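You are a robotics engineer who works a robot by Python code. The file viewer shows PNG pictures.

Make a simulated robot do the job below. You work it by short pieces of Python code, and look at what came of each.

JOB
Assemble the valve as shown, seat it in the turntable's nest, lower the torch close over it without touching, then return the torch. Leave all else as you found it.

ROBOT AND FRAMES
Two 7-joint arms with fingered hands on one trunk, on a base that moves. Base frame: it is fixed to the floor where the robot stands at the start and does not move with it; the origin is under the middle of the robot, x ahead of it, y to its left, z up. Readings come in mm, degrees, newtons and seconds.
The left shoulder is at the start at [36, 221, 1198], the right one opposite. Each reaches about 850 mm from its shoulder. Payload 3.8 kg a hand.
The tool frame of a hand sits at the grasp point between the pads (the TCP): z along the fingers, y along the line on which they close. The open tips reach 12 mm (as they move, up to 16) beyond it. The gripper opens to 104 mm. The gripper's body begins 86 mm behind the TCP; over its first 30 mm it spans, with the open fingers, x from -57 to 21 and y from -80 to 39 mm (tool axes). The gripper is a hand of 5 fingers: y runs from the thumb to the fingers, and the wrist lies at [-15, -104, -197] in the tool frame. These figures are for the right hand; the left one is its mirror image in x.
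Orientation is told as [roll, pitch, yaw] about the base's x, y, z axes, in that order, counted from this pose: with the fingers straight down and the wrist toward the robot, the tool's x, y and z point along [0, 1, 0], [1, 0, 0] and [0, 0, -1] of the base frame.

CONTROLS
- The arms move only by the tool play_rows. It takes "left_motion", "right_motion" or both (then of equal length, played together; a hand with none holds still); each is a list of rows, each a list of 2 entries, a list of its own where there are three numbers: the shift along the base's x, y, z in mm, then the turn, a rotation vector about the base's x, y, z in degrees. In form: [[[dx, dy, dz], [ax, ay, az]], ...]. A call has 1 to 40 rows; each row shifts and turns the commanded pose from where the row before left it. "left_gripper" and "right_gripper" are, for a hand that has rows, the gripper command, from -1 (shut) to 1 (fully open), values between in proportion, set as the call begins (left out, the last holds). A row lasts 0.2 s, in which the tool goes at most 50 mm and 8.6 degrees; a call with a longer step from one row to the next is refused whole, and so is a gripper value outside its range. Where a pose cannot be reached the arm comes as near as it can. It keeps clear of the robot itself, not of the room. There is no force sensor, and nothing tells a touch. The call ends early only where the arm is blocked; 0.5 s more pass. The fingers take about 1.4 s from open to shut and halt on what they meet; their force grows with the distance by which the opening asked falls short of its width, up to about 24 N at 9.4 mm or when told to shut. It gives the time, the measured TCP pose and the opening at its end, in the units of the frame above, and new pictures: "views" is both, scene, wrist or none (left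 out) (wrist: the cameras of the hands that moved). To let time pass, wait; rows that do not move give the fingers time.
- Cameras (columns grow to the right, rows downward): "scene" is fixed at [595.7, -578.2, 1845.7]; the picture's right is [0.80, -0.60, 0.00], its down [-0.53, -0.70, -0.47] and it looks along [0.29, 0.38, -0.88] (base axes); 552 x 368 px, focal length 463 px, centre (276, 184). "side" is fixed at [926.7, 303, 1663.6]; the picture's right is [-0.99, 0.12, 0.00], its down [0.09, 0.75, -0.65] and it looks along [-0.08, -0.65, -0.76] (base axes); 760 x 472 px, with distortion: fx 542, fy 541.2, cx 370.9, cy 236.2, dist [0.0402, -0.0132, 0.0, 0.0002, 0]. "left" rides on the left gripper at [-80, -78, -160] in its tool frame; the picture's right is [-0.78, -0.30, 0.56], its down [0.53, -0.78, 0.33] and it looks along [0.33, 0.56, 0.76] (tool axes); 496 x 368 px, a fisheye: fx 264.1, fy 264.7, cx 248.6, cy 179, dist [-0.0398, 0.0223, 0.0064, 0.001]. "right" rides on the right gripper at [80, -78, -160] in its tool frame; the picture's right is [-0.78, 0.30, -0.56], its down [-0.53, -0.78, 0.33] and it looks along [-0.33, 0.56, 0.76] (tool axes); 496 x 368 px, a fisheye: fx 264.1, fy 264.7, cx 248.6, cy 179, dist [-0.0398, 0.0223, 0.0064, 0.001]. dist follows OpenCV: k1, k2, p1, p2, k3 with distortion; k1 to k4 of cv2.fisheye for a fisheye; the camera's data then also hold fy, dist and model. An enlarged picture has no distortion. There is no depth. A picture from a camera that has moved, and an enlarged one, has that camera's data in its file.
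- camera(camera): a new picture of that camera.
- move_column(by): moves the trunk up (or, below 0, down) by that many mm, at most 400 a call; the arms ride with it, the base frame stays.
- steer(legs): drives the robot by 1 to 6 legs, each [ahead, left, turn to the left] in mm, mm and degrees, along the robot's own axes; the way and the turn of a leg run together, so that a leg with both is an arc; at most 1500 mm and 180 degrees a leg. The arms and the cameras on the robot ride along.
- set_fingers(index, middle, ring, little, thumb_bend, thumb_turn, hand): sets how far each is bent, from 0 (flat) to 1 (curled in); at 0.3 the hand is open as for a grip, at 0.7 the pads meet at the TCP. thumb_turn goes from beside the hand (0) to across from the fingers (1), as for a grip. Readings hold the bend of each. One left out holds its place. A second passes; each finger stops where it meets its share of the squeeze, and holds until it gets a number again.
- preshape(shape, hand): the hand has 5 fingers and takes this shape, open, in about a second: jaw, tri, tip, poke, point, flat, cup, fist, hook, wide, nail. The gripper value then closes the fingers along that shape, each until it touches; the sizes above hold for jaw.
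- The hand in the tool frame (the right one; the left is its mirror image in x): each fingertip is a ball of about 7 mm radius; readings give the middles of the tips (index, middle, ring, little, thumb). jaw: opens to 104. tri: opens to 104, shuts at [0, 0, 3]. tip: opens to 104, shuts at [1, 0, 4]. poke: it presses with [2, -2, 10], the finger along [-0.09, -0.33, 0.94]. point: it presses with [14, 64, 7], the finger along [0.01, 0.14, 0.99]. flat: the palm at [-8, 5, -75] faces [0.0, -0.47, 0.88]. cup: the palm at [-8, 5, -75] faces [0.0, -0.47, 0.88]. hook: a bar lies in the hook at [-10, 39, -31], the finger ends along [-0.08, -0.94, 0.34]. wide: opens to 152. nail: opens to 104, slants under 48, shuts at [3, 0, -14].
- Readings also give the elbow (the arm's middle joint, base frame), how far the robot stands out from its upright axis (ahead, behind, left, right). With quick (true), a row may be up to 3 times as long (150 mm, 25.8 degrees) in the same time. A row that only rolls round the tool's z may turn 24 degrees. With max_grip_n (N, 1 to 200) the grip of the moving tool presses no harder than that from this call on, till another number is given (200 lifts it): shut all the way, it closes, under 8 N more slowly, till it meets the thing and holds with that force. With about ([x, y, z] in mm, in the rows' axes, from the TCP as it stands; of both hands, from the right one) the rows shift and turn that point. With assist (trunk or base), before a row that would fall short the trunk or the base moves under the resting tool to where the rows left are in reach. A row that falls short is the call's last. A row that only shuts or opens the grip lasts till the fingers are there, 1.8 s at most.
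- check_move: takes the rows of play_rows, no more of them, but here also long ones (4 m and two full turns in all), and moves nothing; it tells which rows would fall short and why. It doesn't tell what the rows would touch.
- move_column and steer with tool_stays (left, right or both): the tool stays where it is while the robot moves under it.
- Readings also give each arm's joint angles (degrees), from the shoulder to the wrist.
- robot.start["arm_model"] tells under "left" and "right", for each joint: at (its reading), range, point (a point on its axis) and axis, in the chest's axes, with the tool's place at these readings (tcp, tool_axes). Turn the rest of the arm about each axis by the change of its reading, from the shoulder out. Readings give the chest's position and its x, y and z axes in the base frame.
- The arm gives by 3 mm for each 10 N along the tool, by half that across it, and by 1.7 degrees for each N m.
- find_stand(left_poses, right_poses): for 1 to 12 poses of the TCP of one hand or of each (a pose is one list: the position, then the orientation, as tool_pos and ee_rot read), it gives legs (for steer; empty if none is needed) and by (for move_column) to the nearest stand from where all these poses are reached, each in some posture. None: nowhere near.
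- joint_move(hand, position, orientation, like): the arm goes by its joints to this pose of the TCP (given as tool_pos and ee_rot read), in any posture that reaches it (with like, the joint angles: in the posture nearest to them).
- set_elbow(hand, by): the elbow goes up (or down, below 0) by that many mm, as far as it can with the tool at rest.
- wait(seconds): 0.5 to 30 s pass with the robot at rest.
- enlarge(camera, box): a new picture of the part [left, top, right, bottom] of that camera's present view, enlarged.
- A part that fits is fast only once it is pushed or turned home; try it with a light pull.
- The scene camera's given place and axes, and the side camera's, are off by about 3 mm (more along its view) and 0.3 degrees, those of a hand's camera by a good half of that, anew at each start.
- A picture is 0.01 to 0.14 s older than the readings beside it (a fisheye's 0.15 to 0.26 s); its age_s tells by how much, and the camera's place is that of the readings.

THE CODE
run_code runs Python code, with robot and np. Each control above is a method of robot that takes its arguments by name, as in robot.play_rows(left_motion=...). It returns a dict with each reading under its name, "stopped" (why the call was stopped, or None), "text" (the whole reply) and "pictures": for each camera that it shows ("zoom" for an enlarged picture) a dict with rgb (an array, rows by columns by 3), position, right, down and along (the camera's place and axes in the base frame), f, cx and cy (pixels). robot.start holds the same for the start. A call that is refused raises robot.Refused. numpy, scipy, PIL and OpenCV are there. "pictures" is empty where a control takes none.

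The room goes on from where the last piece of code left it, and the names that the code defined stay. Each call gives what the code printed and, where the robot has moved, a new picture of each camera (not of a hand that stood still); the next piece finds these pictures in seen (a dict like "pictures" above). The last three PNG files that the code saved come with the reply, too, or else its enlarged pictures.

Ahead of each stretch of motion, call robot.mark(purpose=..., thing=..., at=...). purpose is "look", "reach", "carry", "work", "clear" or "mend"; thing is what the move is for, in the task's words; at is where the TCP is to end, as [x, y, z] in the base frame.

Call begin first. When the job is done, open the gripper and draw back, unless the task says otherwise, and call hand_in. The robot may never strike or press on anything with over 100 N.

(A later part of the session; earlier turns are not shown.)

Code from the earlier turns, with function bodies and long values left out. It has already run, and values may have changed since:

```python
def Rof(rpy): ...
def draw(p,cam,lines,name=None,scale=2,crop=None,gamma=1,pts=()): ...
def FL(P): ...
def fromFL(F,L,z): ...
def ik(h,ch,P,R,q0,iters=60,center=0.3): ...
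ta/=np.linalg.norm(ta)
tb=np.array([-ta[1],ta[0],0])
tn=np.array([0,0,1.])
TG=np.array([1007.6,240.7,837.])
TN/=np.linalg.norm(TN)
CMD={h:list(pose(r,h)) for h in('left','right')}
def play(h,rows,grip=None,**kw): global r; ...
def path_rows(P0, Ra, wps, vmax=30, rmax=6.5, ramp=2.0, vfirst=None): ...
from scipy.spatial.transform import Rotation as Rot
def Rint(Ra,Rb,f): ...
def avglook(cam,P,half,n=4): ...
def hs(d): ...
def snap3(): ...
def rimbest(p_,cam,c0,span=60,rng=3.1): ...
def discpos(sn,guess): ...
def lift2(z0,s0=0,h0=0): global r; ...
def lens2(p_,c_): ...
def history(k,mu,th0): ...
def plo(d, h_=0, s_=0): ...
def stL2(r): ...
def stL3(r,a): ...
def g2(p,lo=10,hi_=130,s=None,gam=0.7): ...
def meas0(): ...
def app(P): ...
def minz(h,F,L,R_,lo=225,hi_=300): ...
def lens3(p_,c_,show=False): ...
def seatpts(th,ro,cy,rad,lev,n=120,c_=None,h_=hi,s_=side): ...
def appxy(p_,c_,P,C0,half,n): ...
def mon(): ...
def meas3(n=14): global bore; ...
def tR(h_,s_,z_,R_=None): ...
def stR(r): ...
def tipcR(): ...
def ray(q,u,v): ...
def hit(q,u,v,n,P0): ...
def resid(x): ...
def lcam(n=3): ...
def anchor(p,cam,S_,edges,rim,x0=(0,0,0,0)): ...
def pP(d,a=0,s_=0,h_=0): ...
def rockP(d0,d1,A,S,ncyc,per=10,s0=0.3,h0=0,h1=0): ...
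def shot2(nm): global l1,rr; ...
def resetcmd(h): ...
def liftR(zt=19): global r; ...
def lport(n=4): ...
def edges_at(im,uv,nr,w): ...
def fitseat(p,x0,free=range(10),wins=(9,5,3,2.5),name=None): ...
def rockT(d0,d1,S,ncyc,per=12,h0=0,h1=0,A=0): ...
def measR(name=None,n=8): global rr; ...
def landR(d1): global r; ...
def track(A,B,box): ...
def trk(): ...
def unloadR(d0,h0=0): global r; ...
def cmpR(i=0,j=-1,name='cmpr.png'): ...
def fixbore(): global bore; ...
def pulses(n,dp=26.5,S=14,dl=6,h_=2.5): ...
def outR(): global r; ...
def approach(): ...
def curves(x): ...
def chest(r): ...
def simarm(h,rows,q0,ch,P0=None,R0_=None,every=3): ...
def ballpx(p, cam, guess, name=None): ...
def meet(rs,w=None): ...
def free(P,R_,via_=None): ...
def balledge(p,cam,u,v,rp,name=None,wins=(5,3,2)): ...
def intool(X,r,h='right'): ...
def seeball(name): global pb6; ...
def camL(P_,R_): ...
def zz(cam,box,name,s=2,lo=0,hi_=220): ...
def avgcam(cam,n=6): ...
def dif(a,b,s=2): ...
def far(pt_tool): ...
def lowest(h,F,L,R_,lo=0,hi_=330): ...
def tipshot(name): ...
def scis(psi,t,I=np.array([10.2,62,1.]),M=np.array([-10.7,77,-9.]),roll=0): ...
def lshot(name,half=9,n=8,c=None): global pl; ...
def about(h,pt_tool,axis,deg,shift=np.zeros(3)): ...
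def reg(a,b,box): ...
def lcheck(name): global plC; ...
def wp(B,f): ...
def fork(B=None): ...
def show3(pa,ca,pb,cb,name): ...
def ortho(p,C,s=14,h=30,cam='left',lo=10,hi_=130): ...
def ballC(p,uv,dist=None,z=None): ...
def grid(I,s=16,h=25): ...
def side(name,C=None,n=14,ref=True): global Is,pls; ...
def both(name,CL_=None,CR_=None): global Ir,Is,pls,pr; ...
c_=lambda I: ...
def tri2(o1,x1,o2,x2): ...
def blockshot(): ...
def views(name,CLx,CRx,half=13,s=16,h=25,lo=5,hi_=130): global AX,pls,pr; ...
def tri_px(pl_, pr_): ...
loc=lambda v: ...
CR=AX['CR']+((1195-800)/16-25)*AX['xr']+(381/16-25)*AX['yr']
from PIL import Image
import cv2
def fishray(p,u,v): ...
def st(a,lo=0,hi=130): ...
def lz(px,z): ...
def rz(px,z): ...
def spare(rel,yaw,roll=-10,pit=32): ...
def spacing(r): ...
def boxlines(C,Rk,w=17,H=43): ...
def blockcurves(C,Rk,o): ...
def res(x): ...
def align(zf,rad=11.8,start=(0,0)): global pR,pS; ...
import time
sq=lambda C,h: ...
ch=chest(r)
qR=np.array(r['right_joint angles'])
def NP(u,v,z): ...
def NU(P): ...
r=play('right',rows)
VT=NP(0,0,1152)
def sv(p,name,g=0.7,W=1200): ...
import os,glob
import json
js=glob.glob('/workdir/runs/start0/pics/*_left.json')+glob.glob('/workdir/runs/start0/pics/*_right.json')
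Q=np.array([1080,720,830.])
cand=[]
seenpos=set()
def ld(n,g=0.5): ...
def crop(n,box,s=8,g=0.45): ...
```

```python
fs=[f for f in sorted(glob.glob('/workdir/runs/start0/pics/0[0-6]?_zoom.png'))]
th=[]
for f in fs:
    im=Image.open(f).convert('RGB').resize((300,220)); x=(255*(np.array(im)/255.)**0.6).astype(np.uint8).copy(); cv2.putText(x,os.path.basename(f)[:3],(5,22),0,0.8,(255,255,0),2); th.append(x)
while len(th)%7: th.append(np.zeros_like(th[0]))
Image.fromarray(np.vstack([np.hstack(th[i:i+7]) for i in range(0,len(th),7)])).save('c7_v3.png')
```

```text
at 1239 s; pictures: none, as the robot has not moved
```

View /workdir/runs/start0/c7_v3.png

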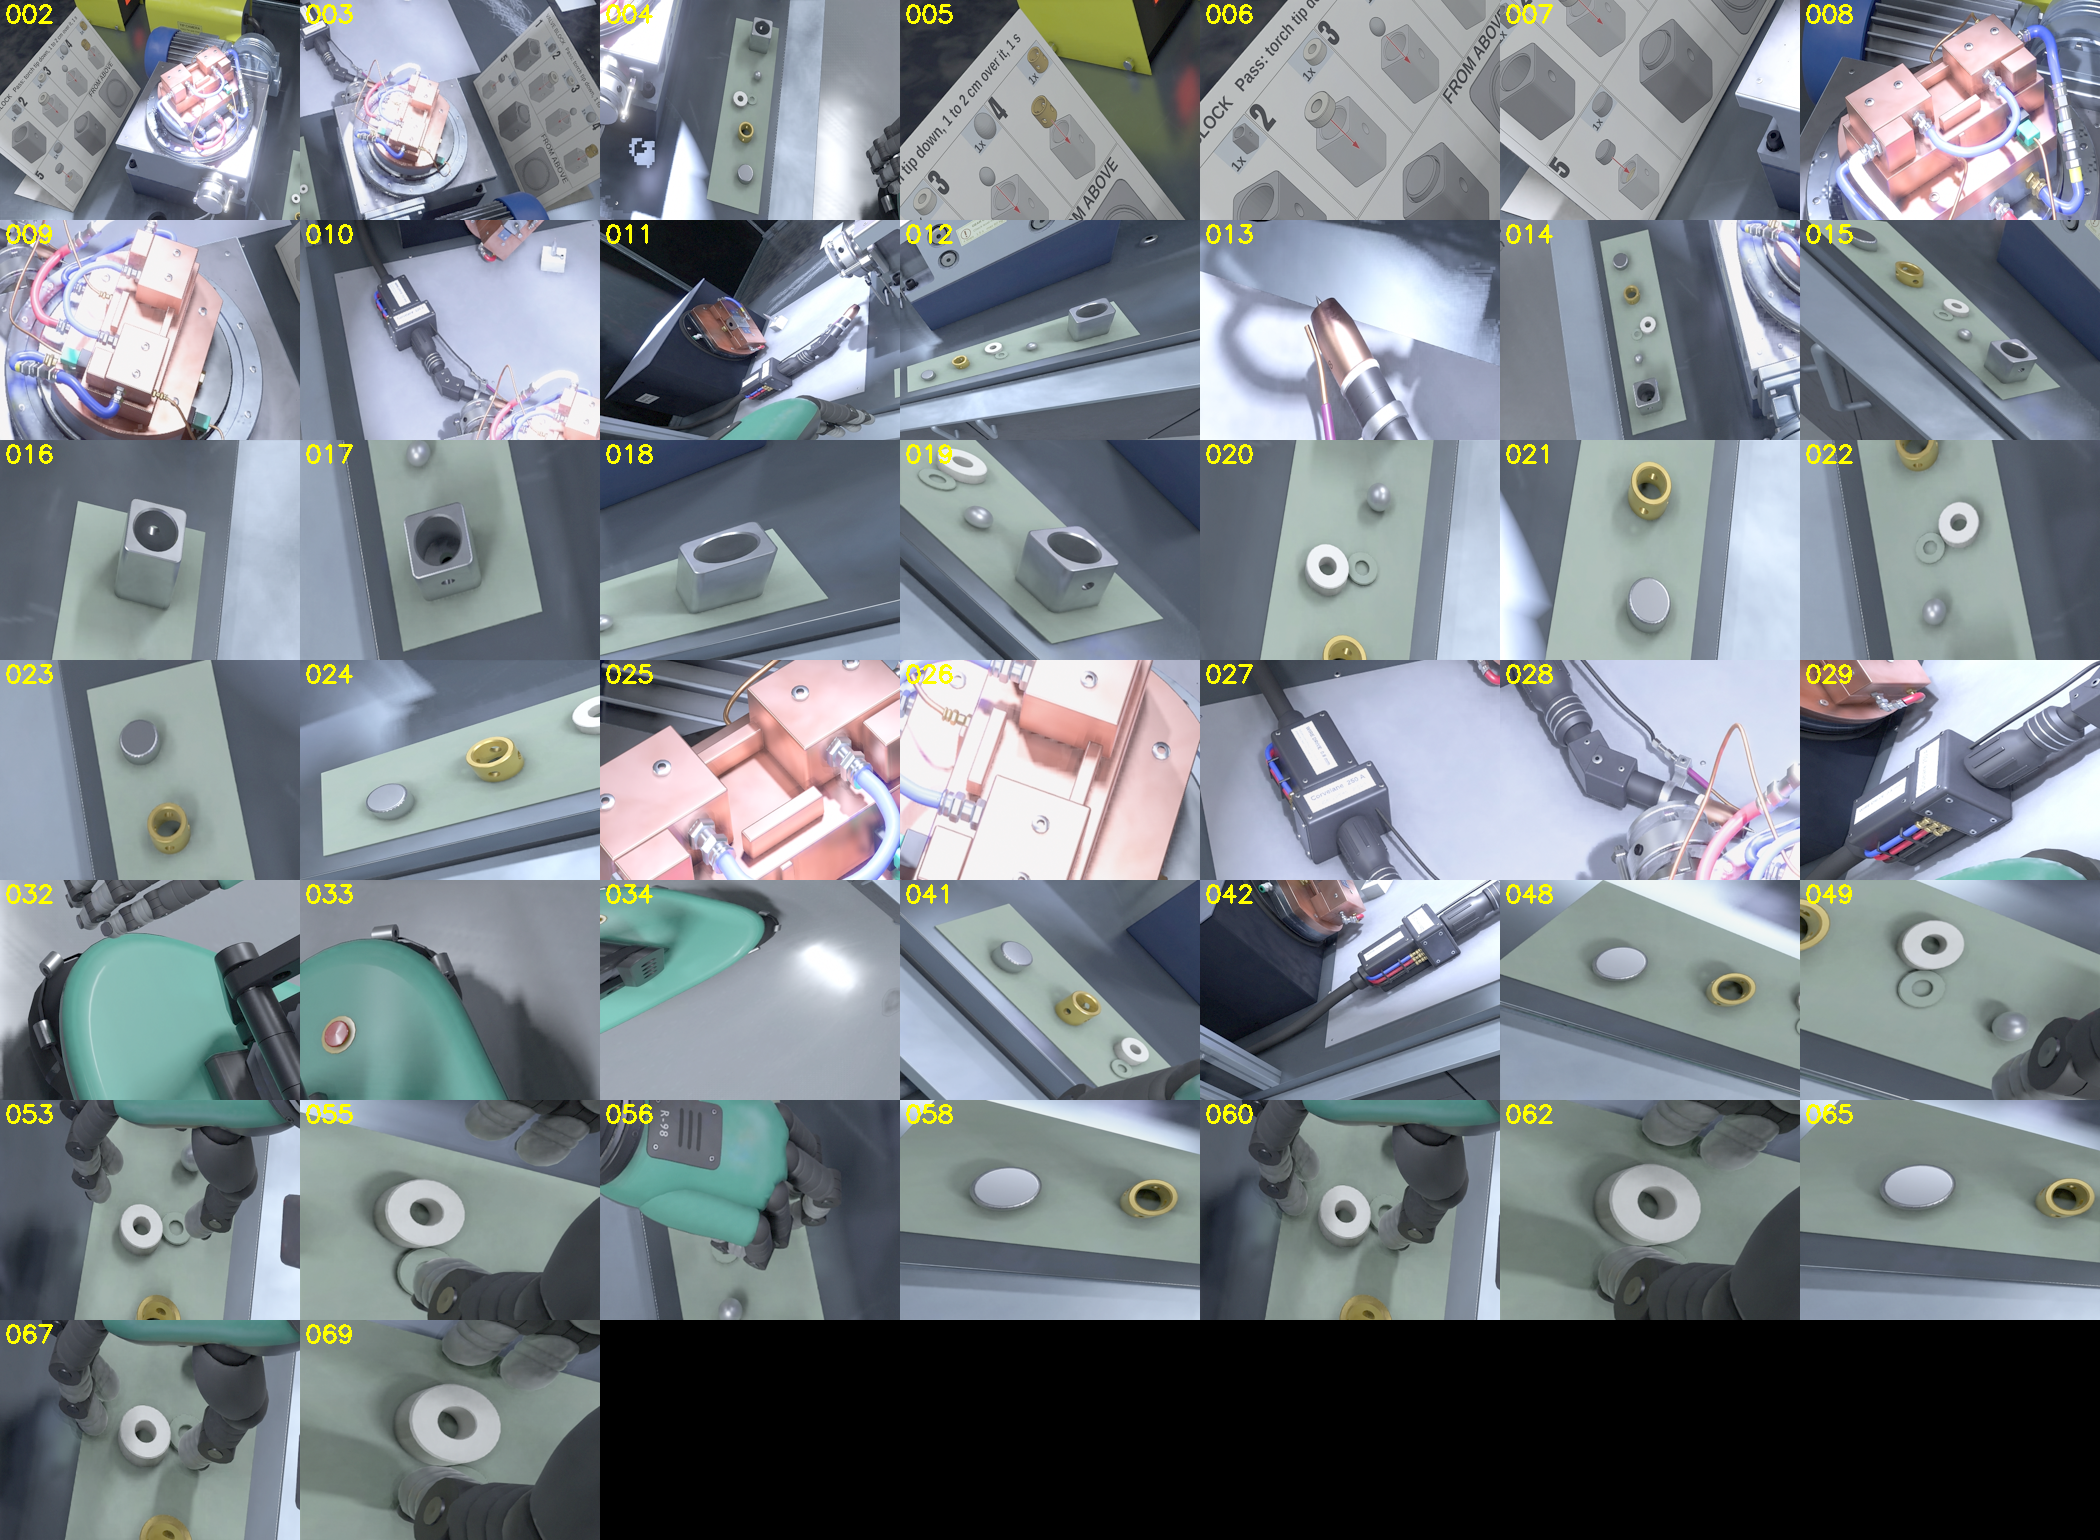

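```python
from matplotlib.path import Path as MP
mask=MP([(300,122),(345,135),(440,215),(496,222),(496,368),(360,368),(325,300),(205,315),(200,260),(228,160)])
CR=np.array([[-0.78,0.30,-0.56],[-0.53,-0.78,0.33],[-0.33,0.56,0.76]]); CP=np.array([80,-78,-160.])
def fproj(P,R,Qs):
    o=P+R@CP; v=(np.atleast_2d(Qs)-o)@R@CR.T; rr=np.hypot(v[:,0],v[:,1]); th=np.arctan2(rr,v[:,2]); th=th*(1-0.0398*th**2+0.0223*th**4)
    return np.c_[248.6+264*th*v[:,0]/rr,179+264*th*v[:,1]/rr]
Qs=np.array([VT+[0,0,10],VT+[-40,-30,150],[878,-348,1447],fromFL(740,930,830),fromFL(740,930,1300),fromFL(740,930,1750),fromFL(800,600,1500),fromFL(850,300,1600),TG])
Wt=np.array([5,2,1,1,2,2,1,1,.5])
res=[]; ch=chest(r); qR=np.array(r['right_joint angles'])
rng=np.random.default_rng(0)
for i in range(20000):
    P=fromFL(rng.uniform(560,740),rng.uniform(-200,60),rng.uniform(1080,1250)); e=[rng.uniform(-50,50),rng.uniform(-85,-25),rng.uniform(-30,60)]; R=Rof(e)
    uv=fproj(P,R,Qs); ok=(uv[:,0]>12)&(uv[:,0]<484)&(uv[:,1]>12)&(uv[:,1]<356)&~mask.contains_points(uv)
    ang=np.degrees(Rot.from_matrix(R@CMD['right'][1].T).magnitude())
    res.append((ok@Wt-ang/60,P,e,ok,ang))
res.sort(key=lambda x:-x[0])
for s_,P,e,ok,ang in res[:25]:
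    q,err,mg,pts=ik('right',ch,P,Rof(e),qR,iters=60,center=0.05)
    print(round(s_,2),np.round(FL(P)),np.round(e),ok.astype(int),round(ang),'err',round(err,1),'mg',round(mg),np.round(q),'elb',np.round(FL(pts[3])))
```

```text
Traceback (most recent call last):
  File "code538", line 1, in <module>
    from matplotlib.path import Path as MP
ModuleNotFoundError: No module named 'matplotlib'
at 1239 s; pictures: none, as the robot has not moved
```

```python
MK=np.zeros((368,496),np.uint8); MK[12:-12,12:-12]=1
cv2.fillPoly(MK,[np.array([(300,122),(345,135),(440,215),(496,222),(496,368),(360,368),(325,300),(205,315),(200,260),(228,160)],np.int32)],0)
CR=np.array([[-0.78,0.30,-0.56],[-0.53,-0.78,0.33],[-0.33,0.56,0.76]]); CP=np.array([80,-78,-160.])
def fproj(P,R,Qs):
    o=P+R@CP; v=(np.atleast_2d(Qs)-o)@R@CR.T; rr=np.hypot(v[:,0],v[:,1]); th=np.arctan2(rr,v[:,2]); th=th*(1-0.0398*th**2+0.0223*th**4)
    return np.c_[248.6+264*th*v[:,0]/rr,179+264*th*v[:,1]/rr]
def free(uv): u=np.clip(uv[:,0],0,495).astype(int); v=np.clip(uv[:,1],0,367).astype(int); return MK[v,u]
Qs=np.array([VT+[0,0,10],VT+[-40,-30,150],[878,-348,1447],fromFL(740,930,830),fromFL(740,930,1300),fromFL(740,930,1750),fromFL(800,600,1500),fromFL(850,300,1600),TG])
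Wt=np.array([5,2,1,1,2,2,1,1,.5])
res=[]; ch=chest(r); qR=np.array(r['right_joint angles'])
rng=np.random.default_rng(0)
for i in range(20000):
    P=fromFL(rng.uniform(560,740),rng.uniform(-200,60),rng.uniform(1080,1250)); e=[rng.uniform(-50,50),rng.uniform(-85,-25),rng.uniform(-30,60)]; R=Rof(e)
    ok=free(fproj(P,R,Qs))
    ang=np.degrees(Rot.from_matrix(R@CMD['right'][1].T).magnitude())
    res.append((ok@Wt-ang/60,P,e,ok,ang))
res.sort(key=lambda x:-x[0])
for s_,P,e,ok,ang in res[:25]:
    q,err,mg,pts=ik('right',ch,P,Rof(e),qR,iters=60,center=0.05)
    print(round(s_,2),np.round(FL(P)),np.round(e),ok.astype(int),round(ang),'err',round(err,1),'mg',round(mg),np.round(q),'elb',np.round(FL(pts[3])))
```

```text
14.1 [ 613. -193. 1189.] [ 47. -46. -14.] [1 1 1 1 1 1 1 1 1] 84 err 0.0 mg 27 [-24.  22.  57. 117. 124. -79. -33.] elb [ 236. -180. 1077.]
14.07 [ 603. -180. 1184.] [ 44. -54. -15.] [1 1 1 1 1 1 1 1 1] 86 err 0.0 mg 12 [ 102.  135. -121.  121.    3.   54.   90.] elb [ 147. -274. 1270.]
13.9 [ 735. -157. 1195.] [ 32. -59.   5.] [1 1 1 1 1 1 1 1 1] 96 err 0.0 mg 43 [ 56.  98. -81. 101.  31.  59.  67.] elb [ 323. -341. 1333.]
13.81 [ 695. -198. 1117.] [ 24. -67.  11.] [1 1 1 1 1 1 1 1 1] 101 err 47.1 mg 0 [ 157.  136. -147.   90.  -24.   73.   91.] elb [ 275. -263. 1130.]
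13.19 [ 633. -134. 1182.] [ 50. -37. -17.] [1 1 1 1 1 1 1 0 1] 79 err 0.0 mg 17 [-28.  22.  50. 127. 116. -69. -22.] elb [ 220. -181. 1083.]
13.11 [ 610. -144. 1201.] [ 41. -52. -14.] [1 1 1 0 1 1 1 1 1] 84 err 0.0 mg 9 [ 101.  138. -118.  131.    0.   45.   92.] elb [ 137. -266. 1272.]
13.08 [ 684. -185. 1173.] [ 47. -48. -14.] [1 1 1 1 1 1 1 0 1] 85 err 0.0 mg 34 [-19.  29.  44. 110. 124. -69. -41.] elb [ 268. -208. 1084.]
13.02 [ 704. -140. 1129.] [ 48. -50. -11.] [1 1 1 1 1 1 1 0 1] 89 err 0.0 mg 31 [  81.  100. -116.  106.   32.   54.   67.] elb [ 305. -340. 1313.]
13.0 [ 578.  -84. 1083.] [ 50. -52.  27.] [1 1 1 1 1 1 1 1 0] 120 err 0.0 mg 17 [-19.  36.  21.  99. 138. -98. -60.] elb [ 277. -227. 1095.]
12.99 [ 566. -199. 1135.] [ 48. -60. -19.] [1 1 1 0 1 1 1 1 1] 91 err 0.0 mg 7 [ 108.  140. -133.  113.    3.   67.   79.] elb [ 137. -256. 1242.]
12.98 [ 632. -183. 1143.] [ 41. -63. -14.] [1 1 1 0 1 1 1 1 1] 91 err 118.9 mg 0 [ -38.  130.  -45.  113. -101. -107.  172.] elb [ 454. -284. 1441.]
12.98 [ 729. -172. 1171.] [ 49. -50.  -8.] [1 1 1 1 1 1 1 0 1] 91 err 0.0 mg 38 [ -7.  34.  34.  98. 126. -72. -44.] elb [ 324. -225. 1088.]
12.96 [ 597.   44. 1085.] [ 46. -58.  28.] [1 1 1 1 1 1 1 1 0] 122 err 0.0 mg 34 [ -7.  68. -26. 110.  -8.  63.  82.] elb [ 340. -313. 1198.]
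12.94 [ 671. -112. 1091.] [ 46. -65. -18.] [1 1 1 0 1 1 1 1 1] 94 err 110.2 mg 0 [ -34.  102.  -26.  111. -116.  -79.  172.] elb [ 380. -335. 1347.]
12.93 [ 685. -151. 1140.] [ 43. -63. -11.] [1 1 1 0 1 1 1 1 1] 94 err 149.5 mg 0 [ -27.  117.  -35.  108. -111.  -87.  172.] elb [ 406. -314. 1416.]
12.92 [ 631.   44. 1091.] [ 38. -60.  36.] [1 1 1 1 1 1 1 1 0] 125 err 0.0 mg 39 [ 17.  70. -48. 105.  -2.  65.  76.] elb [ 384. -314. 1214.]
12.9 [ 622.   39. 1122.] [ 46. -59.  32.] [1 1 1 1 1 1 1 1 0] 126 err 0.0 mg 36 [  2.  66. -26. 108. -10.  67.  91.] elb [ 359. -308. 1191.]
12.9 [ 654. -169. 1210.] [ 34. -68.  -5.] [1 1 1 0 1 1 1 1 1] 96 err 0.0 mg 13 [ 128.  134. -133.  116.   -6.   54.   88.] elb [ 192. -274. 1192.]
12.89 [ 678. -193. 1211.] [ 18. -66.  11.] [1 1 1 0 1 1 1 1 1] 97 err 0.0 mg 21 [ 113.  119. -126.  109.    9.   58.   75.] elb [ 226. -316. 1259.]
12.86 [ 562. -176. 1143.] [ 36. -75. -13.] [1 1 1 0 1 1 1 1 1] 99 err 52.2 mg 0 [ -43.  122.  -48.  115. -111. -115.  172.] elb [ 440. -305. 1407.]
12.85 [ 647. -173. 1086.] [ 46. -72. -18.] [1 1 1 0 1 1 1 1 1] 99 err 128.4 mg 0 [ -11.   96.  -51.   99. -124.  -89.  172.] elb [ 350. -340. 1323.]
12.76 [ 717.   36. 1087.] [ 33. -62.  50.] [1 1 1 1 1 1 1 1 0] 134 err 0.0 mg 19 [ 20.  28. -10.  75. 133. -96. -72.] elb [ 444. -178. 1087.]
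12.76 [ 650. -193. 1145.] [ 43. -77. -11.] [1 1 1 0 1 1 1 1 1] 105 err 124.9 mg 0 [ -33.  111.  -35.  100. -114. -104.  172.] elb [ 400. -325. 1383.]
12.76 [ 688. -191. 1108.] [ 49. -74. -14.] [1 1 1 0 1 1 1 1 1] 105 err 183.1 mg 0 [  15.   91.  -63.   90. -133.  -87.  172.] elb [ 349. -339. 1302.]
12.73 [ 662. -193. 1121.] [ 47. -80. -17.] [1 1 1 0 1 1 1 1 1] 106 err 142.1 mg 0 [  -2.   94.  -54.   94. -127.  -94.  172.] elb [ 348. -340. 1318.]
at 1239 s; pictures: none, as the robot has not moved
```

```python
for Pp,e in [(fromFL(690,-110,1160),[42,-50,0]),(fromFL(690,-110,1160),[35,-52,8]),(fromFL(670,-110,1150),[42,-52,5])]:
    Rp=Rof(e); uv=fproj(Pp,Rp,Qs); print(e,np.round(uv).tolist(),free(uv))
Pp=fromFL(690,-110,1160); Rp=Rof([40,-51,4])
rows=path_rows(CMD['right'][0],CMD['right'][1],[(fromFL(850,40,1215),Rof([6,-25,-42])),(fromFL(745,-40,1190),Rof([22,-42,-20])),(Pp,Rp)],vmax=35,rmax=7)
print(len(rows)); simarm('right',rows,r['right_joint angles'],chest(r),every=2); print(robot.check_move(right_motion=rows)['text'].split('\n')[0])
```

```text
[42, -50, 0] [[259.0, 181.0], [281.0, 114.0], [305.0, 41.0], [53.0, 220.0], [62.0, 109.0], [90.0, 12.0], [112.0, 47.0], [187.0, -5.0], [97.0, 247.0]] [0 1 1 1 1 0 1 0 1]
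[35, -52, 8] [[266.0, 187.0], [293.0, 121.0], [322.0, 51.0], [58.0, 208.0], [77.0, 99.0], [112.0, 5.0], [132.0, 42.0], [209.0, -3.0], [99.0, 238.0]] [0 1 1 1 1 0 1 0 1]
[42, -52, 5] [[280.0, 185.0], [301.0, 119.0], [323.0, 50.0], [74.0, 222.0], [86.0, 115.0], [114.0, 21.0], [137.0, 56.0], [209.0, 6.0], [117.0, 249.0]] [0 1 1 1 1 1 1 0 1]
17
0 [ 952.   81. 1206.] elbow [ 613.  -71. 1261.] wrist [ 837.  133. 1391.] err 0.0 marg 14 [  75.   10.  -51.   69.   17. -101.   65.]
2 [ 897.   59. 1213.] elbow [ 586. -145. 1225.] wrist [ 747.  101. 1373.] err 0.0 marg 12 [  66.   25.  -52.   99.   15. -103.   68.]
4 [ 842.   37. 1215.] elbow [ 538. -216. 1206.] wrist [ 661.   57. 1344.] err 0.0 marg 19 [ 57.  40. -51. 123.  13. -96.  71.]
6 [ 798.    9. 1208.] elbow [ 452. -294. 1222.] wrist [ 602.  -16. 1314.] err 0.0 marg 5 [ 43.  62. -43. 139.  16. -75.  77.]
8 [ 762.  -23. 1196.] elbow [ 353. -340. 1330.] wrist [ 568.  -96. 1275.] err 8.8 marg 0 [ 25.  93. -36. 144.   2. -41. 104.]
10 [ 734.  -51. 1186.] elbow [ 302. -335. 1374.] wrist [ 550. -165. 1241.] err 0.0 marg 3 [ 42. 107. -64. 141. -55. -22. 158.]
12 [ 712.  -76. 1176.] elbow [ 331. -312. 1449.] wrist [ 558. -232. 1224.] err 146.8 marg 0 [  10.  119.  -45.  131. -104.  -42.  172.]
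14 [ 695.  -99. 1165.] elbow [ 478. -223. 1502.] wrist [ 579. -290. 1196.] err 169.2 marg 0 [-33. 146. -34. 118. -97. -89. 172.]
16 [ 690. -110. 1160.] elbow [ 509. -219. 1476.] wrist [ 575. -319. 1170.] err 171.9 marg 0 [ -43.  147.  -35.  112.  -95. -102.  172.]
right hand would fall short: row 9, 10, 14 (row 9: joint 4 at its end (1 is at the shoulder); short by 19.0 mm and 5.0 degrees; another posture of the arm reaches the last pose; with assist the robot looks for a place from which the rows are in reach)
at 1239 s; pictures: scene, side
```

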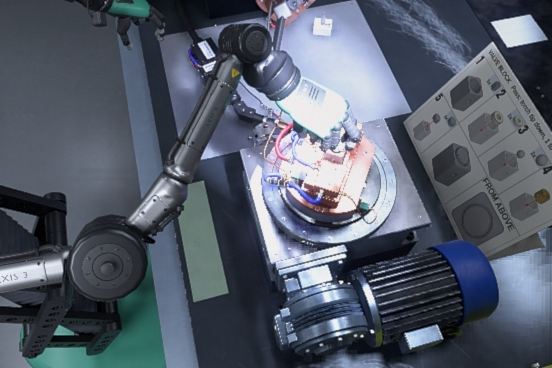

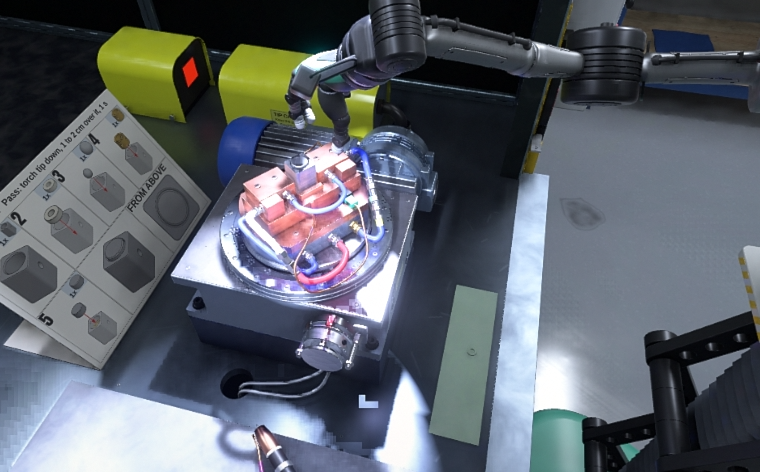

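```python
def track(h,rows,q0,ch,P0,R0_):
    P_,R_=P0,R0_; q=np.array(q0,float); me=0; mm=99; dq=0; out=[]
    for dp,dr in rows:
        P_=P_+dp; R_=Rot.from_rotvec(np.radians(dr)).as_matrix()@R_
        q2,err,mg,pts=ik(h,ch,P_,R_,q,iters=10,center=0.05); dq=max(dq,np.abs(q2-q).max()); q=q2; me=max(me,err); mm=min(mm,mg); out.append(pts)
    return q,me,mm,dq,out
Wt=np.array([6,2,1,1,2.5,2.5,1,0.5,.5]); res=[]
for i in range(60000):
    P=fromFL(rng.uniform(600,800),rng.uniform(-150,120),rng.uniform(1040,1260)); e=[rng.uniform(-40,50),rng.uniform(-85,-25),rng.uniform(-40,60)]; R=Rof(e)
    W=FL(P+R@[-15,-104,-197])
    if W[1]<-230: continue
    ok=free(fproj(P,R,Qs)); ang=np.degrees(Rot.from_matrix(R@CMD['right'][1].T).magnitude())
    res.append((ok@Wt-ang/60,P,e,ok,ang,W))
res.sort(key=lambda x:-x[0]); t0=time.time()
for s_,P,e,ok,ang,W in res[:30]:
    mid=(CMD['right'][0]+P)/2; mid[2]=max(mid[2],1200)
    rows=path_rows(CMD['right'][0],CMD['right'][1],[(mid,Rint(CMD['right'][1],Rof(e),0.5)),(P,Rof(e))],vmax=35,rmax=7)
    q,me,mm,dq,out=track('right',rows,qR,ch,*CMD['right'])
    print(round(s_,2),np.round(FL(P)),np.round(e),ok,round(ang),'W',np.round(W),'err',round(me,1),'mg',round(mm),'dq',round(dq),np.round(q))
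    if time.time()-t0>40: break
```

```text
14.9 [ 669.   85. 1045.] [ 27. -67.  41.] [1 1 1 1 1 1 1 1 1] 126 W [ 671. -136. 1014.] err 2.8 mg 15 dq 38 [ -1.  29. -10.  93. 136. -76. -88.]
14.8 [ 748.   99. 1046.] [ 27. -73.  45.] [1 1 1 1 1 1 1 1 1] 132 W [ 767. -118.  997.] err 0.0 mg 15 dq 35 [ 21.  22. -19.  67. 139. -86. -93.]
14.79 [ 761.  111. 1041.] [ 22. -74.  50.] [1 1 1 1 1 1 1 1 1] 133 W [ 781. -106.  991.] err 0.0 mg 15 dq 39 [ 24.  20. -20.  61. 139. -87. -96.]
14.76 [ 625.   34. 1070.] [ 46. -52.  10.] [1 1 1 1 1 1 1 0 1] 104 W [ 566. -181. 1066.] err 7.7 mg 0 dq 25 [-66. 108.  13. 117.  49.  60.  36.]
14.76 [ 681.   99. 1045.] [ 41. -77.  33.] [1 1 1 1 1 1 1 1 1] 134 W [ 705. -112.  976.] err 0.0 mg 15 dq 29 [ 49.  50. -91.  79.  20.  80.  50.]
14.66 [ 707.   94. 1067.] [ 43. -77.  39.] [1 1 1 1 1 1 1 1 1] 140 W [ 758. -112.  997.] err 0.0 mg 15 dq 33 [ 18.  21. -17.  69. 142. -94. -87.]
14.65 [ 659.   89. 1089.] [ 50. -57.  11.] [1 1 1 1 1 1 1 0 1] 111 W [ 618. -129. 1066.] err 0.0 mg 12 dq 29 [ 41.  73. -81. 112.  26.  48.  55.]
14.64 [ 688.  106. 1069.] [ 45. -60.  13.] [1 1 1 1 1 1 1 0 1] 111 W [ 640. -110. 1042.] err 0.0 mg 15 dq 21 [ 38.  65. -77. 105.  25.  48.  51.]
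14.61 [ 731.   69. 1052.] [ 46. -78.  40.] [1 1 1 1 1 1 1 1 1] 143 W [ 795. -131.  978.] err 0.0 mg 9 dq 24 [  29.   18.  -17.   50.  139. -106.  -89.]
14.54 [ 796.   88. 1045.] [ 30. -85.  55.] [1 1 1 1 1 1 1 1 1] 148 W [ 865. -106.  957.] err 24.8 mg 2 dq 32 [  47.   10.  -20.   19.  137. -111. -102.]
14.47 [ 641.  118. 1080.] [ 46. -64.  22.] [1 1 1 1 1 1 1 1 0] 122 W [ 634. -102. 1041.] err 0.0 mg 13 dq 32 [ 47.  65. -88. 106.  22.  56.  51.]
14.43 [ 633.   -8. 1047.] [ 42. -61.  31.] [1 1 1 1 1 1 1 1 0] 124 W [ 645. -230. 1023.] err 0.0 mg 15 dq 23 [ -8.  33.   3.  92. 137. -89. -76.]
14.42 [ 614.    8. 1082.] [ 47. -57.  31.] [1 1 1 1 1 1 1 1 0] 125 W [ 639. -213. 1061.] err 0.0 mg 14 dq 19 [-11.  33.   6. 102. 136. -86. -66.]
14.41 [ 623.   54. 1058.] [ 43. -67.  28.] [1 1 1 1 1 1 1 1 0] 126 W [ 627. -165. 1015.] err 0.0 mg 12 dq 34 [ 30.  69. -72. 100.  12.  69.  57.]
14.4 [ 636.  115. 1085.] [ 49. -64.  24.] [1 1 1 1 1 1 1 1 0] 126 W [ 648. -104. 1042.] err 0.0 mg 15 dq 38 [ -5.  30. -11. 104. 137. -70. -76.]
14.39 [ 617.   66. 1068.] [ 42. -62.  33.] [1 1 1 1 1 1 1 1 0] 126 W [ 638. -154. 1039.] err 0.0 mg 14 dq 29 [-10.  33.  -4. 103. 137. -78. -76.]
14.32 [ 616.   64. 1052.] [ 35. -66.  42.] [1 1 1 1 1 1 1 1 0] 131 W [ 647. -154. 1019.] err 0.0 mg 14 dq 31 [ -7.  32.  -7.  98. 138. -83. -83.]
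14.31 [ 656.   36. 1048.] [ 28. -65.  48.] [1 1 1 1 1 1 1 1 0] 131 W [ 689. -183. 1025.] err 0.0 mg 15 dq 25 [  2.  33.  -8.  88. 137. -88. -83.]
14.27 [ 691.   84. 1046.] [ 39. -70.  38.] [1 1 1 1 1 1 1 1 0] 134 W [ 726. -130.  996.] err 0.0 mg 15 dq 30 [ 11.  25. -15.  77. 139. -88. -86.]
14.09 [ 604.   39. 1141.] [ 47. -45.  27.] [1 1 1 1 1 1 1 0 0] 115 W [ 614. -183. 1155.] err 0.0 mg 13 dq 14 [-15.  36.  11. 121. 127. -74. -44.]
14.06 [ 619.  100. 1112.] [ 50. -54.  20.] [1 1 1 1 1 1 1 0 0] 117 W [ 611. -123. 1095.] err 0.0 mg 11 dq 30 [-15.  36.  -4. 118. 133. -60. -62.]
14.04 [ 603.   72. 1053.] [ 40. -59.  26.] [1 1 1 1 1 1 1 0 0] 118 W [ 590. -150. 1037.] err 0.1 mg 8 dq 35 [ 24.  74. -69. 111.  12.  56.  56.]
14.03 [ 651.   13. 1097.] [ 36. -50.  36.] [1 1 1 1 1 1 1 0 0] 118 W [ 663. -209. 1115.] err 0.0 mg 15 dq 17 [ -5.  39.   4. 105. 131. -79. -61.]
14.02 [ 637.    2. 1137.] [ 45. -49.  31.] [1 1 1 1 1 1 1 0 0] 119 W [ 656. -221. 1142.] err 0.0 mg 15 dq 14 [ -6.  37.  10. 108. 132. -82. -50.]
14.02 [ 645.   46. 1070.] [ 29. -54.  40.] [1 1 1 1 1 1 1 0 0] 119 W [ 648. -177. 1084.] err 0.0 mg 15 dq 23 [ -8.  39.  -2. 106. 132. -72. -72.]
14.01 [ 623.   87. 1043.] [ 38. -58.  31.] [1 1 1 1 1 1 1 0 0] 119 W [ 618. -136. 1032.] err 0.0 mg 12 dq 42 [-13.  35.  -8. 106. 134. -67. -80.]
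14.01 [ 649.   28. 1052.] [ 32. -54.  38.] [1 1 1 1 1 1 1 0 0] 119 W [ 655. -195. 1062.] err 0.0 mg 15 dq 20 [ -7.  38.  -2. 100. 132. -77. -74.]
13.93 [ 617.   46. 1084.] [ 40. -57.  36.] [1 1 1 1 1 1 1 0 0] 124 W [ 640. -176. 1074.] err 0.0 mg 15 dq 21 [-10.  35.   0. 107. 134. -79. -68.]
13.93 [ 628.   67. 1048.] [ 39. -61.  34.] [1 1 1 1 1 1 1 0 0] 124 W [ 643. -155. 1028.] err 0.0 mg 15 dq 28 [ -8.  33.  -6. 100. 135. -77. -78.]
13.9 [ 663.   34. 1058.] [ 24. -59.  48.] [1 1 1 1 1 1 1 0 0] 126 W [ 682. -189. 1059.] err 0.0 mg 15 dq 23 [ -0.  37.  -6.  95. 135. -81. -80.]
at 1239 s; pictures: none, as the robot has not moved
```

```python
Pp=fromFL(680,100,1085); Rp=Rof([46,-59,12]); print(np.round(fproj(Pp,Rp,Qs)).tolist(),free(fproj(Pp,Rp,Qs)),'cam',FL(Pp+Rp@CP))
rowsP=path_rows(CMD['right'][0],CMD['right'][1],[(fromFL(810,95,1195),Rint(CMD['right'][1],Rp,0.5)),(Pp,Rp)],vmax=35,rmax=7)
print(len(rowsP)); simarm('right',rowsP,r['right_joint angles'],chest(r),every=2); print(robot.check_move(right_motion=rowsP)['text'].split('\n')[0])
```

```text
[[403.0, 187.0], [424.0, 101.0], [434.0, 22.0], [112.0, 249.0], [134.0, 126.0], [165.0, 28.0], [198.0, 52.0], [288.0, -11.0], [168.0, 282.0]] [0 1 1 1 1 1 1 0 1] cam [ 560.    -52.58 1105.02]
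18
0 [ 955.   84. 1205.] elbow [ 614.  -68. 1263.] wrist [ 841.  133. 1391.] err 0.0 marg 15 [  75.    9.  -51.   67.   17. -100.   65.]
2 [ 921.   87. 1204.] elbow [ 594. -122. 1226.] wrist [ 782.  100. 1380.] err 0.0 marg 18 [ 67.  20. -48.  90.  21. -97.  66.]
4 [ 882.   90. 1202.] elbow [ 560. -174. 1195.] wrist [ 726.   59. 1359.] err 0.0 marg 27 [ 57.  30. -45. 108.  25. -88.  66.]
6 [ 846.   93. 1199.] elbow [ 514. -220. 1176.] wrist [ 681.   18. 1331.] err 0.0 marg 23 [ 47.  40. -40. 121.  29. -74.  65.]
8 [ 810.   95. 1195.] elbow [ 461. -262. 1173.] wrist [ 649.  -21. 1297.] err 0.0 marg 15 [ 35.  51. -34. 129.  33. -54.  63.]
10 [ 776.   97. 1183.] elbow [ 411. -295. 1188.] wrist [ 629.  -56. 1253.] err 0.0 marg 12 [ 22.  61. -30. 132.  37. -30.  59.]
12 [ 743.   98. 1158.] elbow [ 386. -316. 1218.] wrist [ 620.  -85. 1195.] err 0.0 marg 15 [ 17.  70. -36. 129.  40.  -2.  52.]
14 [ 711.   99. 1124.] elbow [ 391. -319. 1230.] wrist [ 621. -106. 1129.] err 0.0 marg 23 [ 25.  73. -55. 121.  31.  24.  55.]
16 [ 684.  100. 1090.] elbow [ 400. -308. 1208.] wrist [ 629. -116. 1069.] err 0.0 marg 33 [ 26.  68. -62. 111.  20.  42.  57.]
17 [ 680.  100. 1085.] elbow [ 402. -305. 1204.] wrist [ 631. -117. 1061.] err 0.0 marg 34 [ 26.  67. -63. 110.  19.  44.  58.]
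every row is in reach
at 1239 s; pictures: scene, side
```

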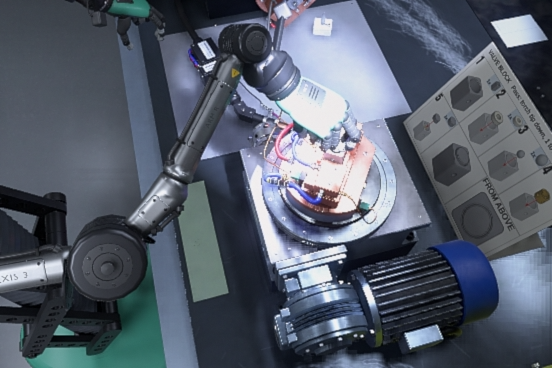

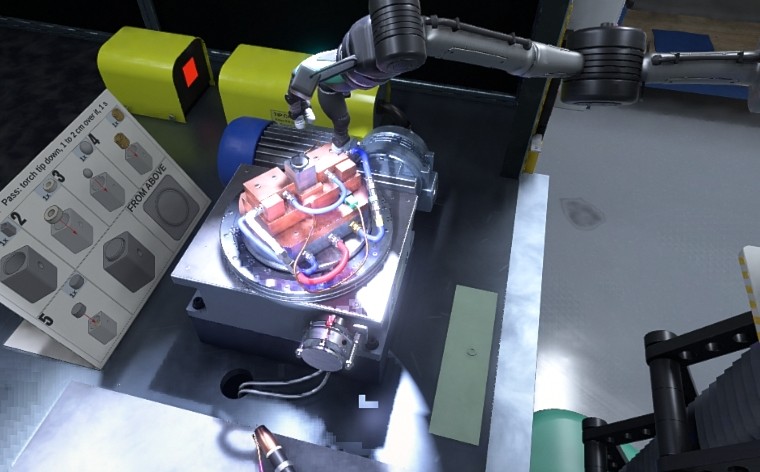

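```python
Pp=fromFL(678,98,1088); Rp=Rof([46,-57,9]); print(np.round(fproj(Pp,Rp,Qs)).tolist())
rowsP=path_rows(CMD['right'][0],CMD['right'][1],[(fromFL(810,95,1198),Rint(CMD['right'][1],Rp,0.5)),(Pp,Rp)],vmax=35,rmax=7)
t=robot.check_move(right_motion=rowsP)['text'].split('\n')[0]; print(t)
if t.startswith('every'):
    robot.mark(purpose="clear",thing="right hand away from the seated valve",at=[float(x) for x in Pp])
    r=play('right',rowsP)
    pr=robot.camera(camera='right')['pictures']['right']; sv(pr,'c7_w0.png',0.5,1488)
```

```text
[[395.0, 183.0], [417.0, 98.0], [429.0, 20.0], [104.0, 244.0], [123.0, 119.0], [154.0, 20.0], [188.0, 45.0], [280.0, -18.0], [160.0, 276.0]]
every row is in reach
t 1243.5 stop None | cmd [ 665.46 -162.65 1088.  ] [ 46. -57.   9.] | read [ 664.  -162.8 1086.4] [45.8, -56.8, 9.3] gap 52.8
 tips [[9.3, 34.0, 3.8], [-7.8, 34.6, 3.9], [-25.2, -7.6, -55.3], [-36.2, -7.6, -61.8], [-0.6, -35.6, 3.1]] q [19.0, 68.8, -55.6, 113.7, 19.5, 39.4, 56.7]
at 1244 s; pictures: scene, right, side, c7_w0.png
```

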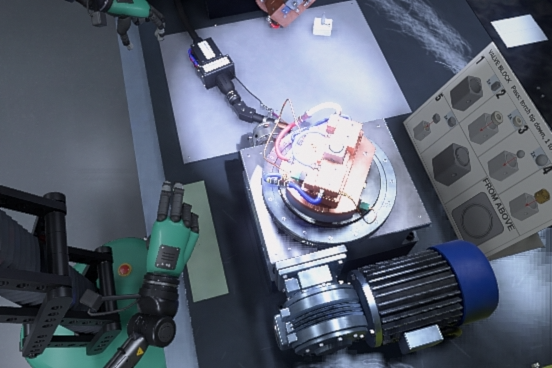

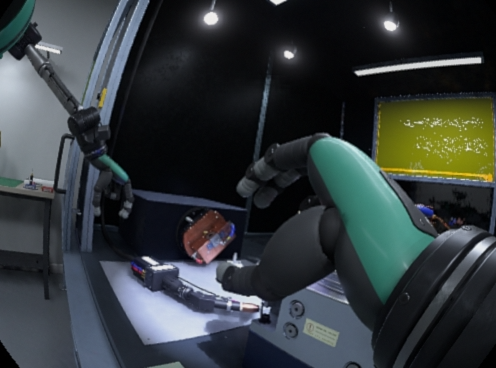

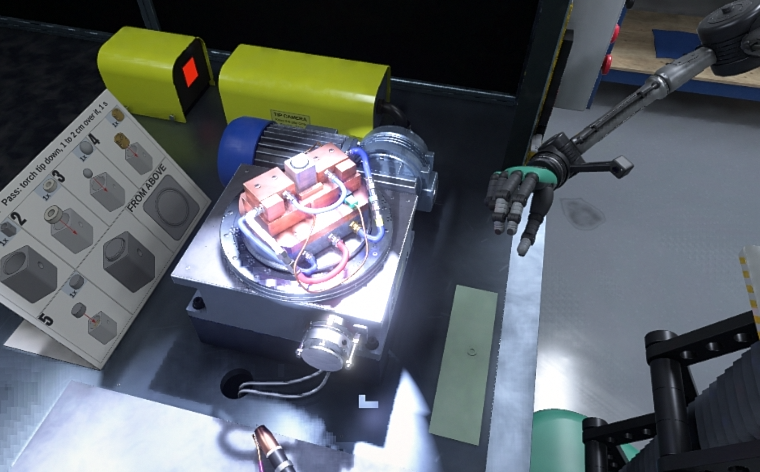

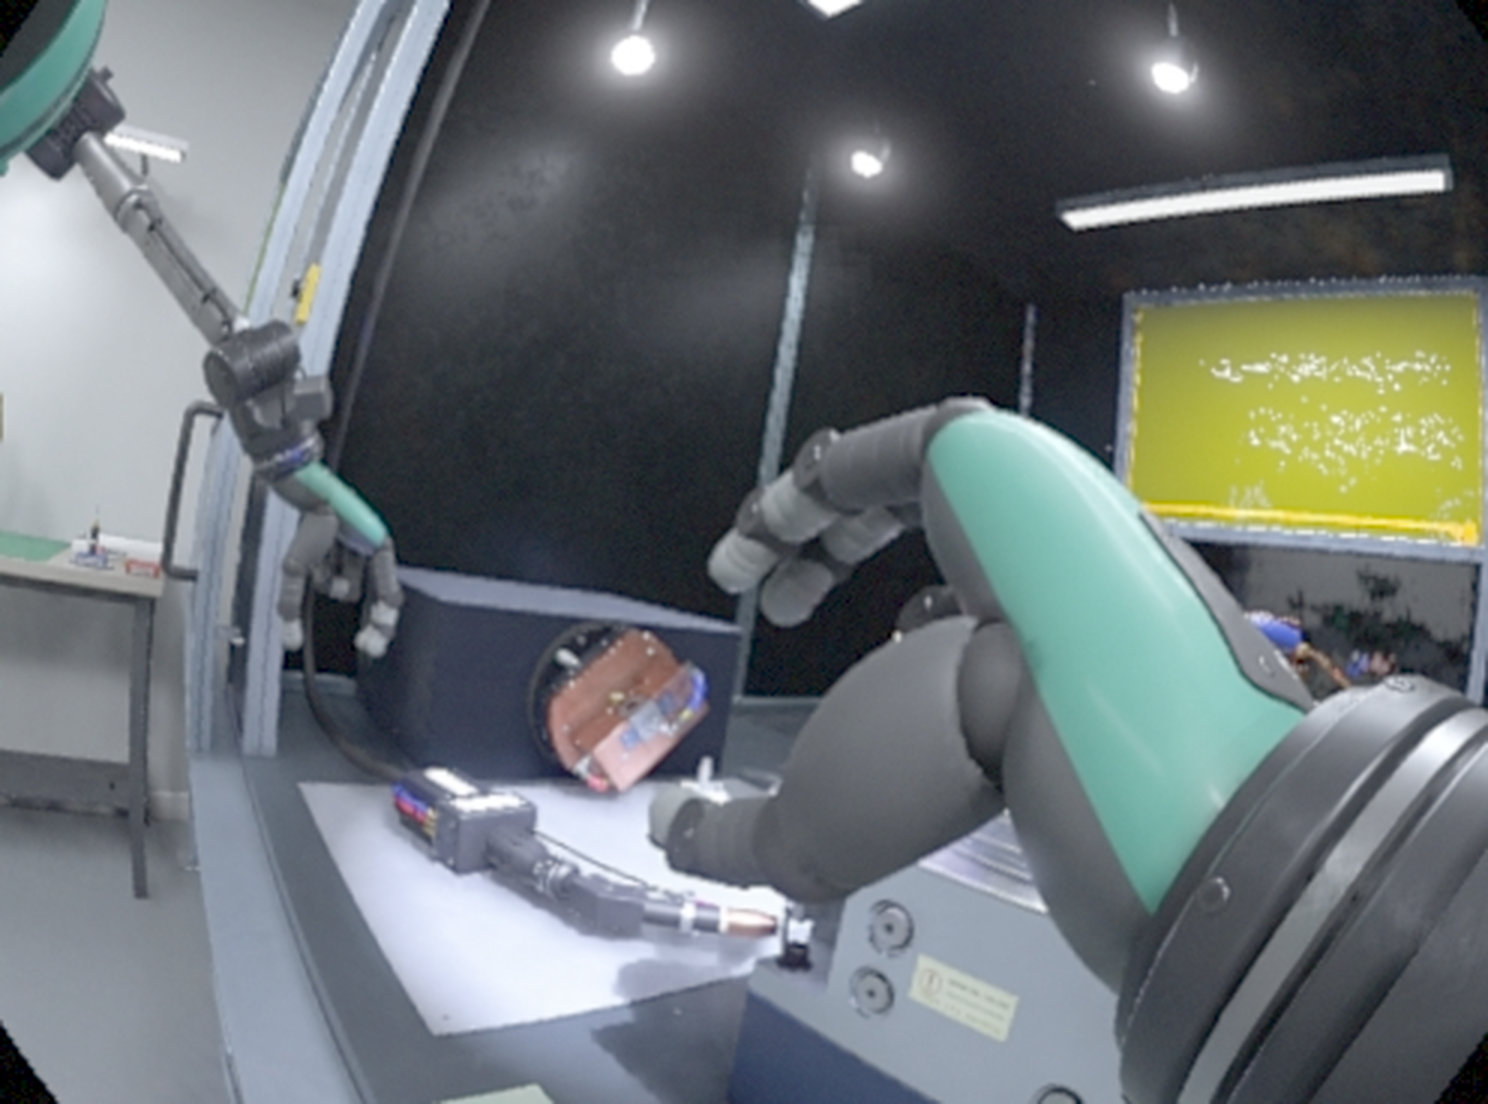

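```python
TC=np.array([1009.1,241.5,834.7])
def TP(s,b,n): return TC+s*ta+b*tb+n*tn
def tbox(s0,s1,w,h,f=TP):
    top=np.array([f(s0,-w,h),f(s1,-w,h),f(s1,w,h),f(s0,w,h),f(s0,-w,h)]); bot=np.array([f(s0,-w,-h),f(s1,-w,-h),f(s1,w,-h),f(s0,w,-h),f(s0,-w,-h)])
    return [top,bot]
LT=tbox(-21,21,47,31)+tbox(-103,-21,32,29)[:1]
q1=avglook('left',TC,50,5); q2=avglook('scene',TC,34,5); q3=avglook('right',TC,26,5)
ims=[draw(q,c,LT,scale=760/q['rgb'].shape[0],gamma=0.6)[:758] for q,c in((q1,'left'),(q2,'scene'),(q3,'right'))]
ims[1]=ims[1][:,150:-150]
Image.fromarray(np.hstack(ims)).save('c7_w1.png')
tp=np.array([1059.8,-48.9,834.0])
q4=avglook('side',tp+[0,15,0],22,5); q5=avglook('right',tp+[0,15,0],22,5); q6=avglook('left',tp+[0,15,0],22,5)
ims=[draw(q,c,[np.array([tp,tp-60*TN])],scale=760/q['rgb'].shape[0],gamma=1.0,pts=[tp])[:758] for q,c in((q4,'side'),(q5,'right'),(q6,'left'))]
ims[0]=ims[0][:,200:-200]
Image.fromarray(np.hstack(ims)).save('c7_w2.png')
```

```text
at 1244 s; pictures: none, as the robot has not moved
```

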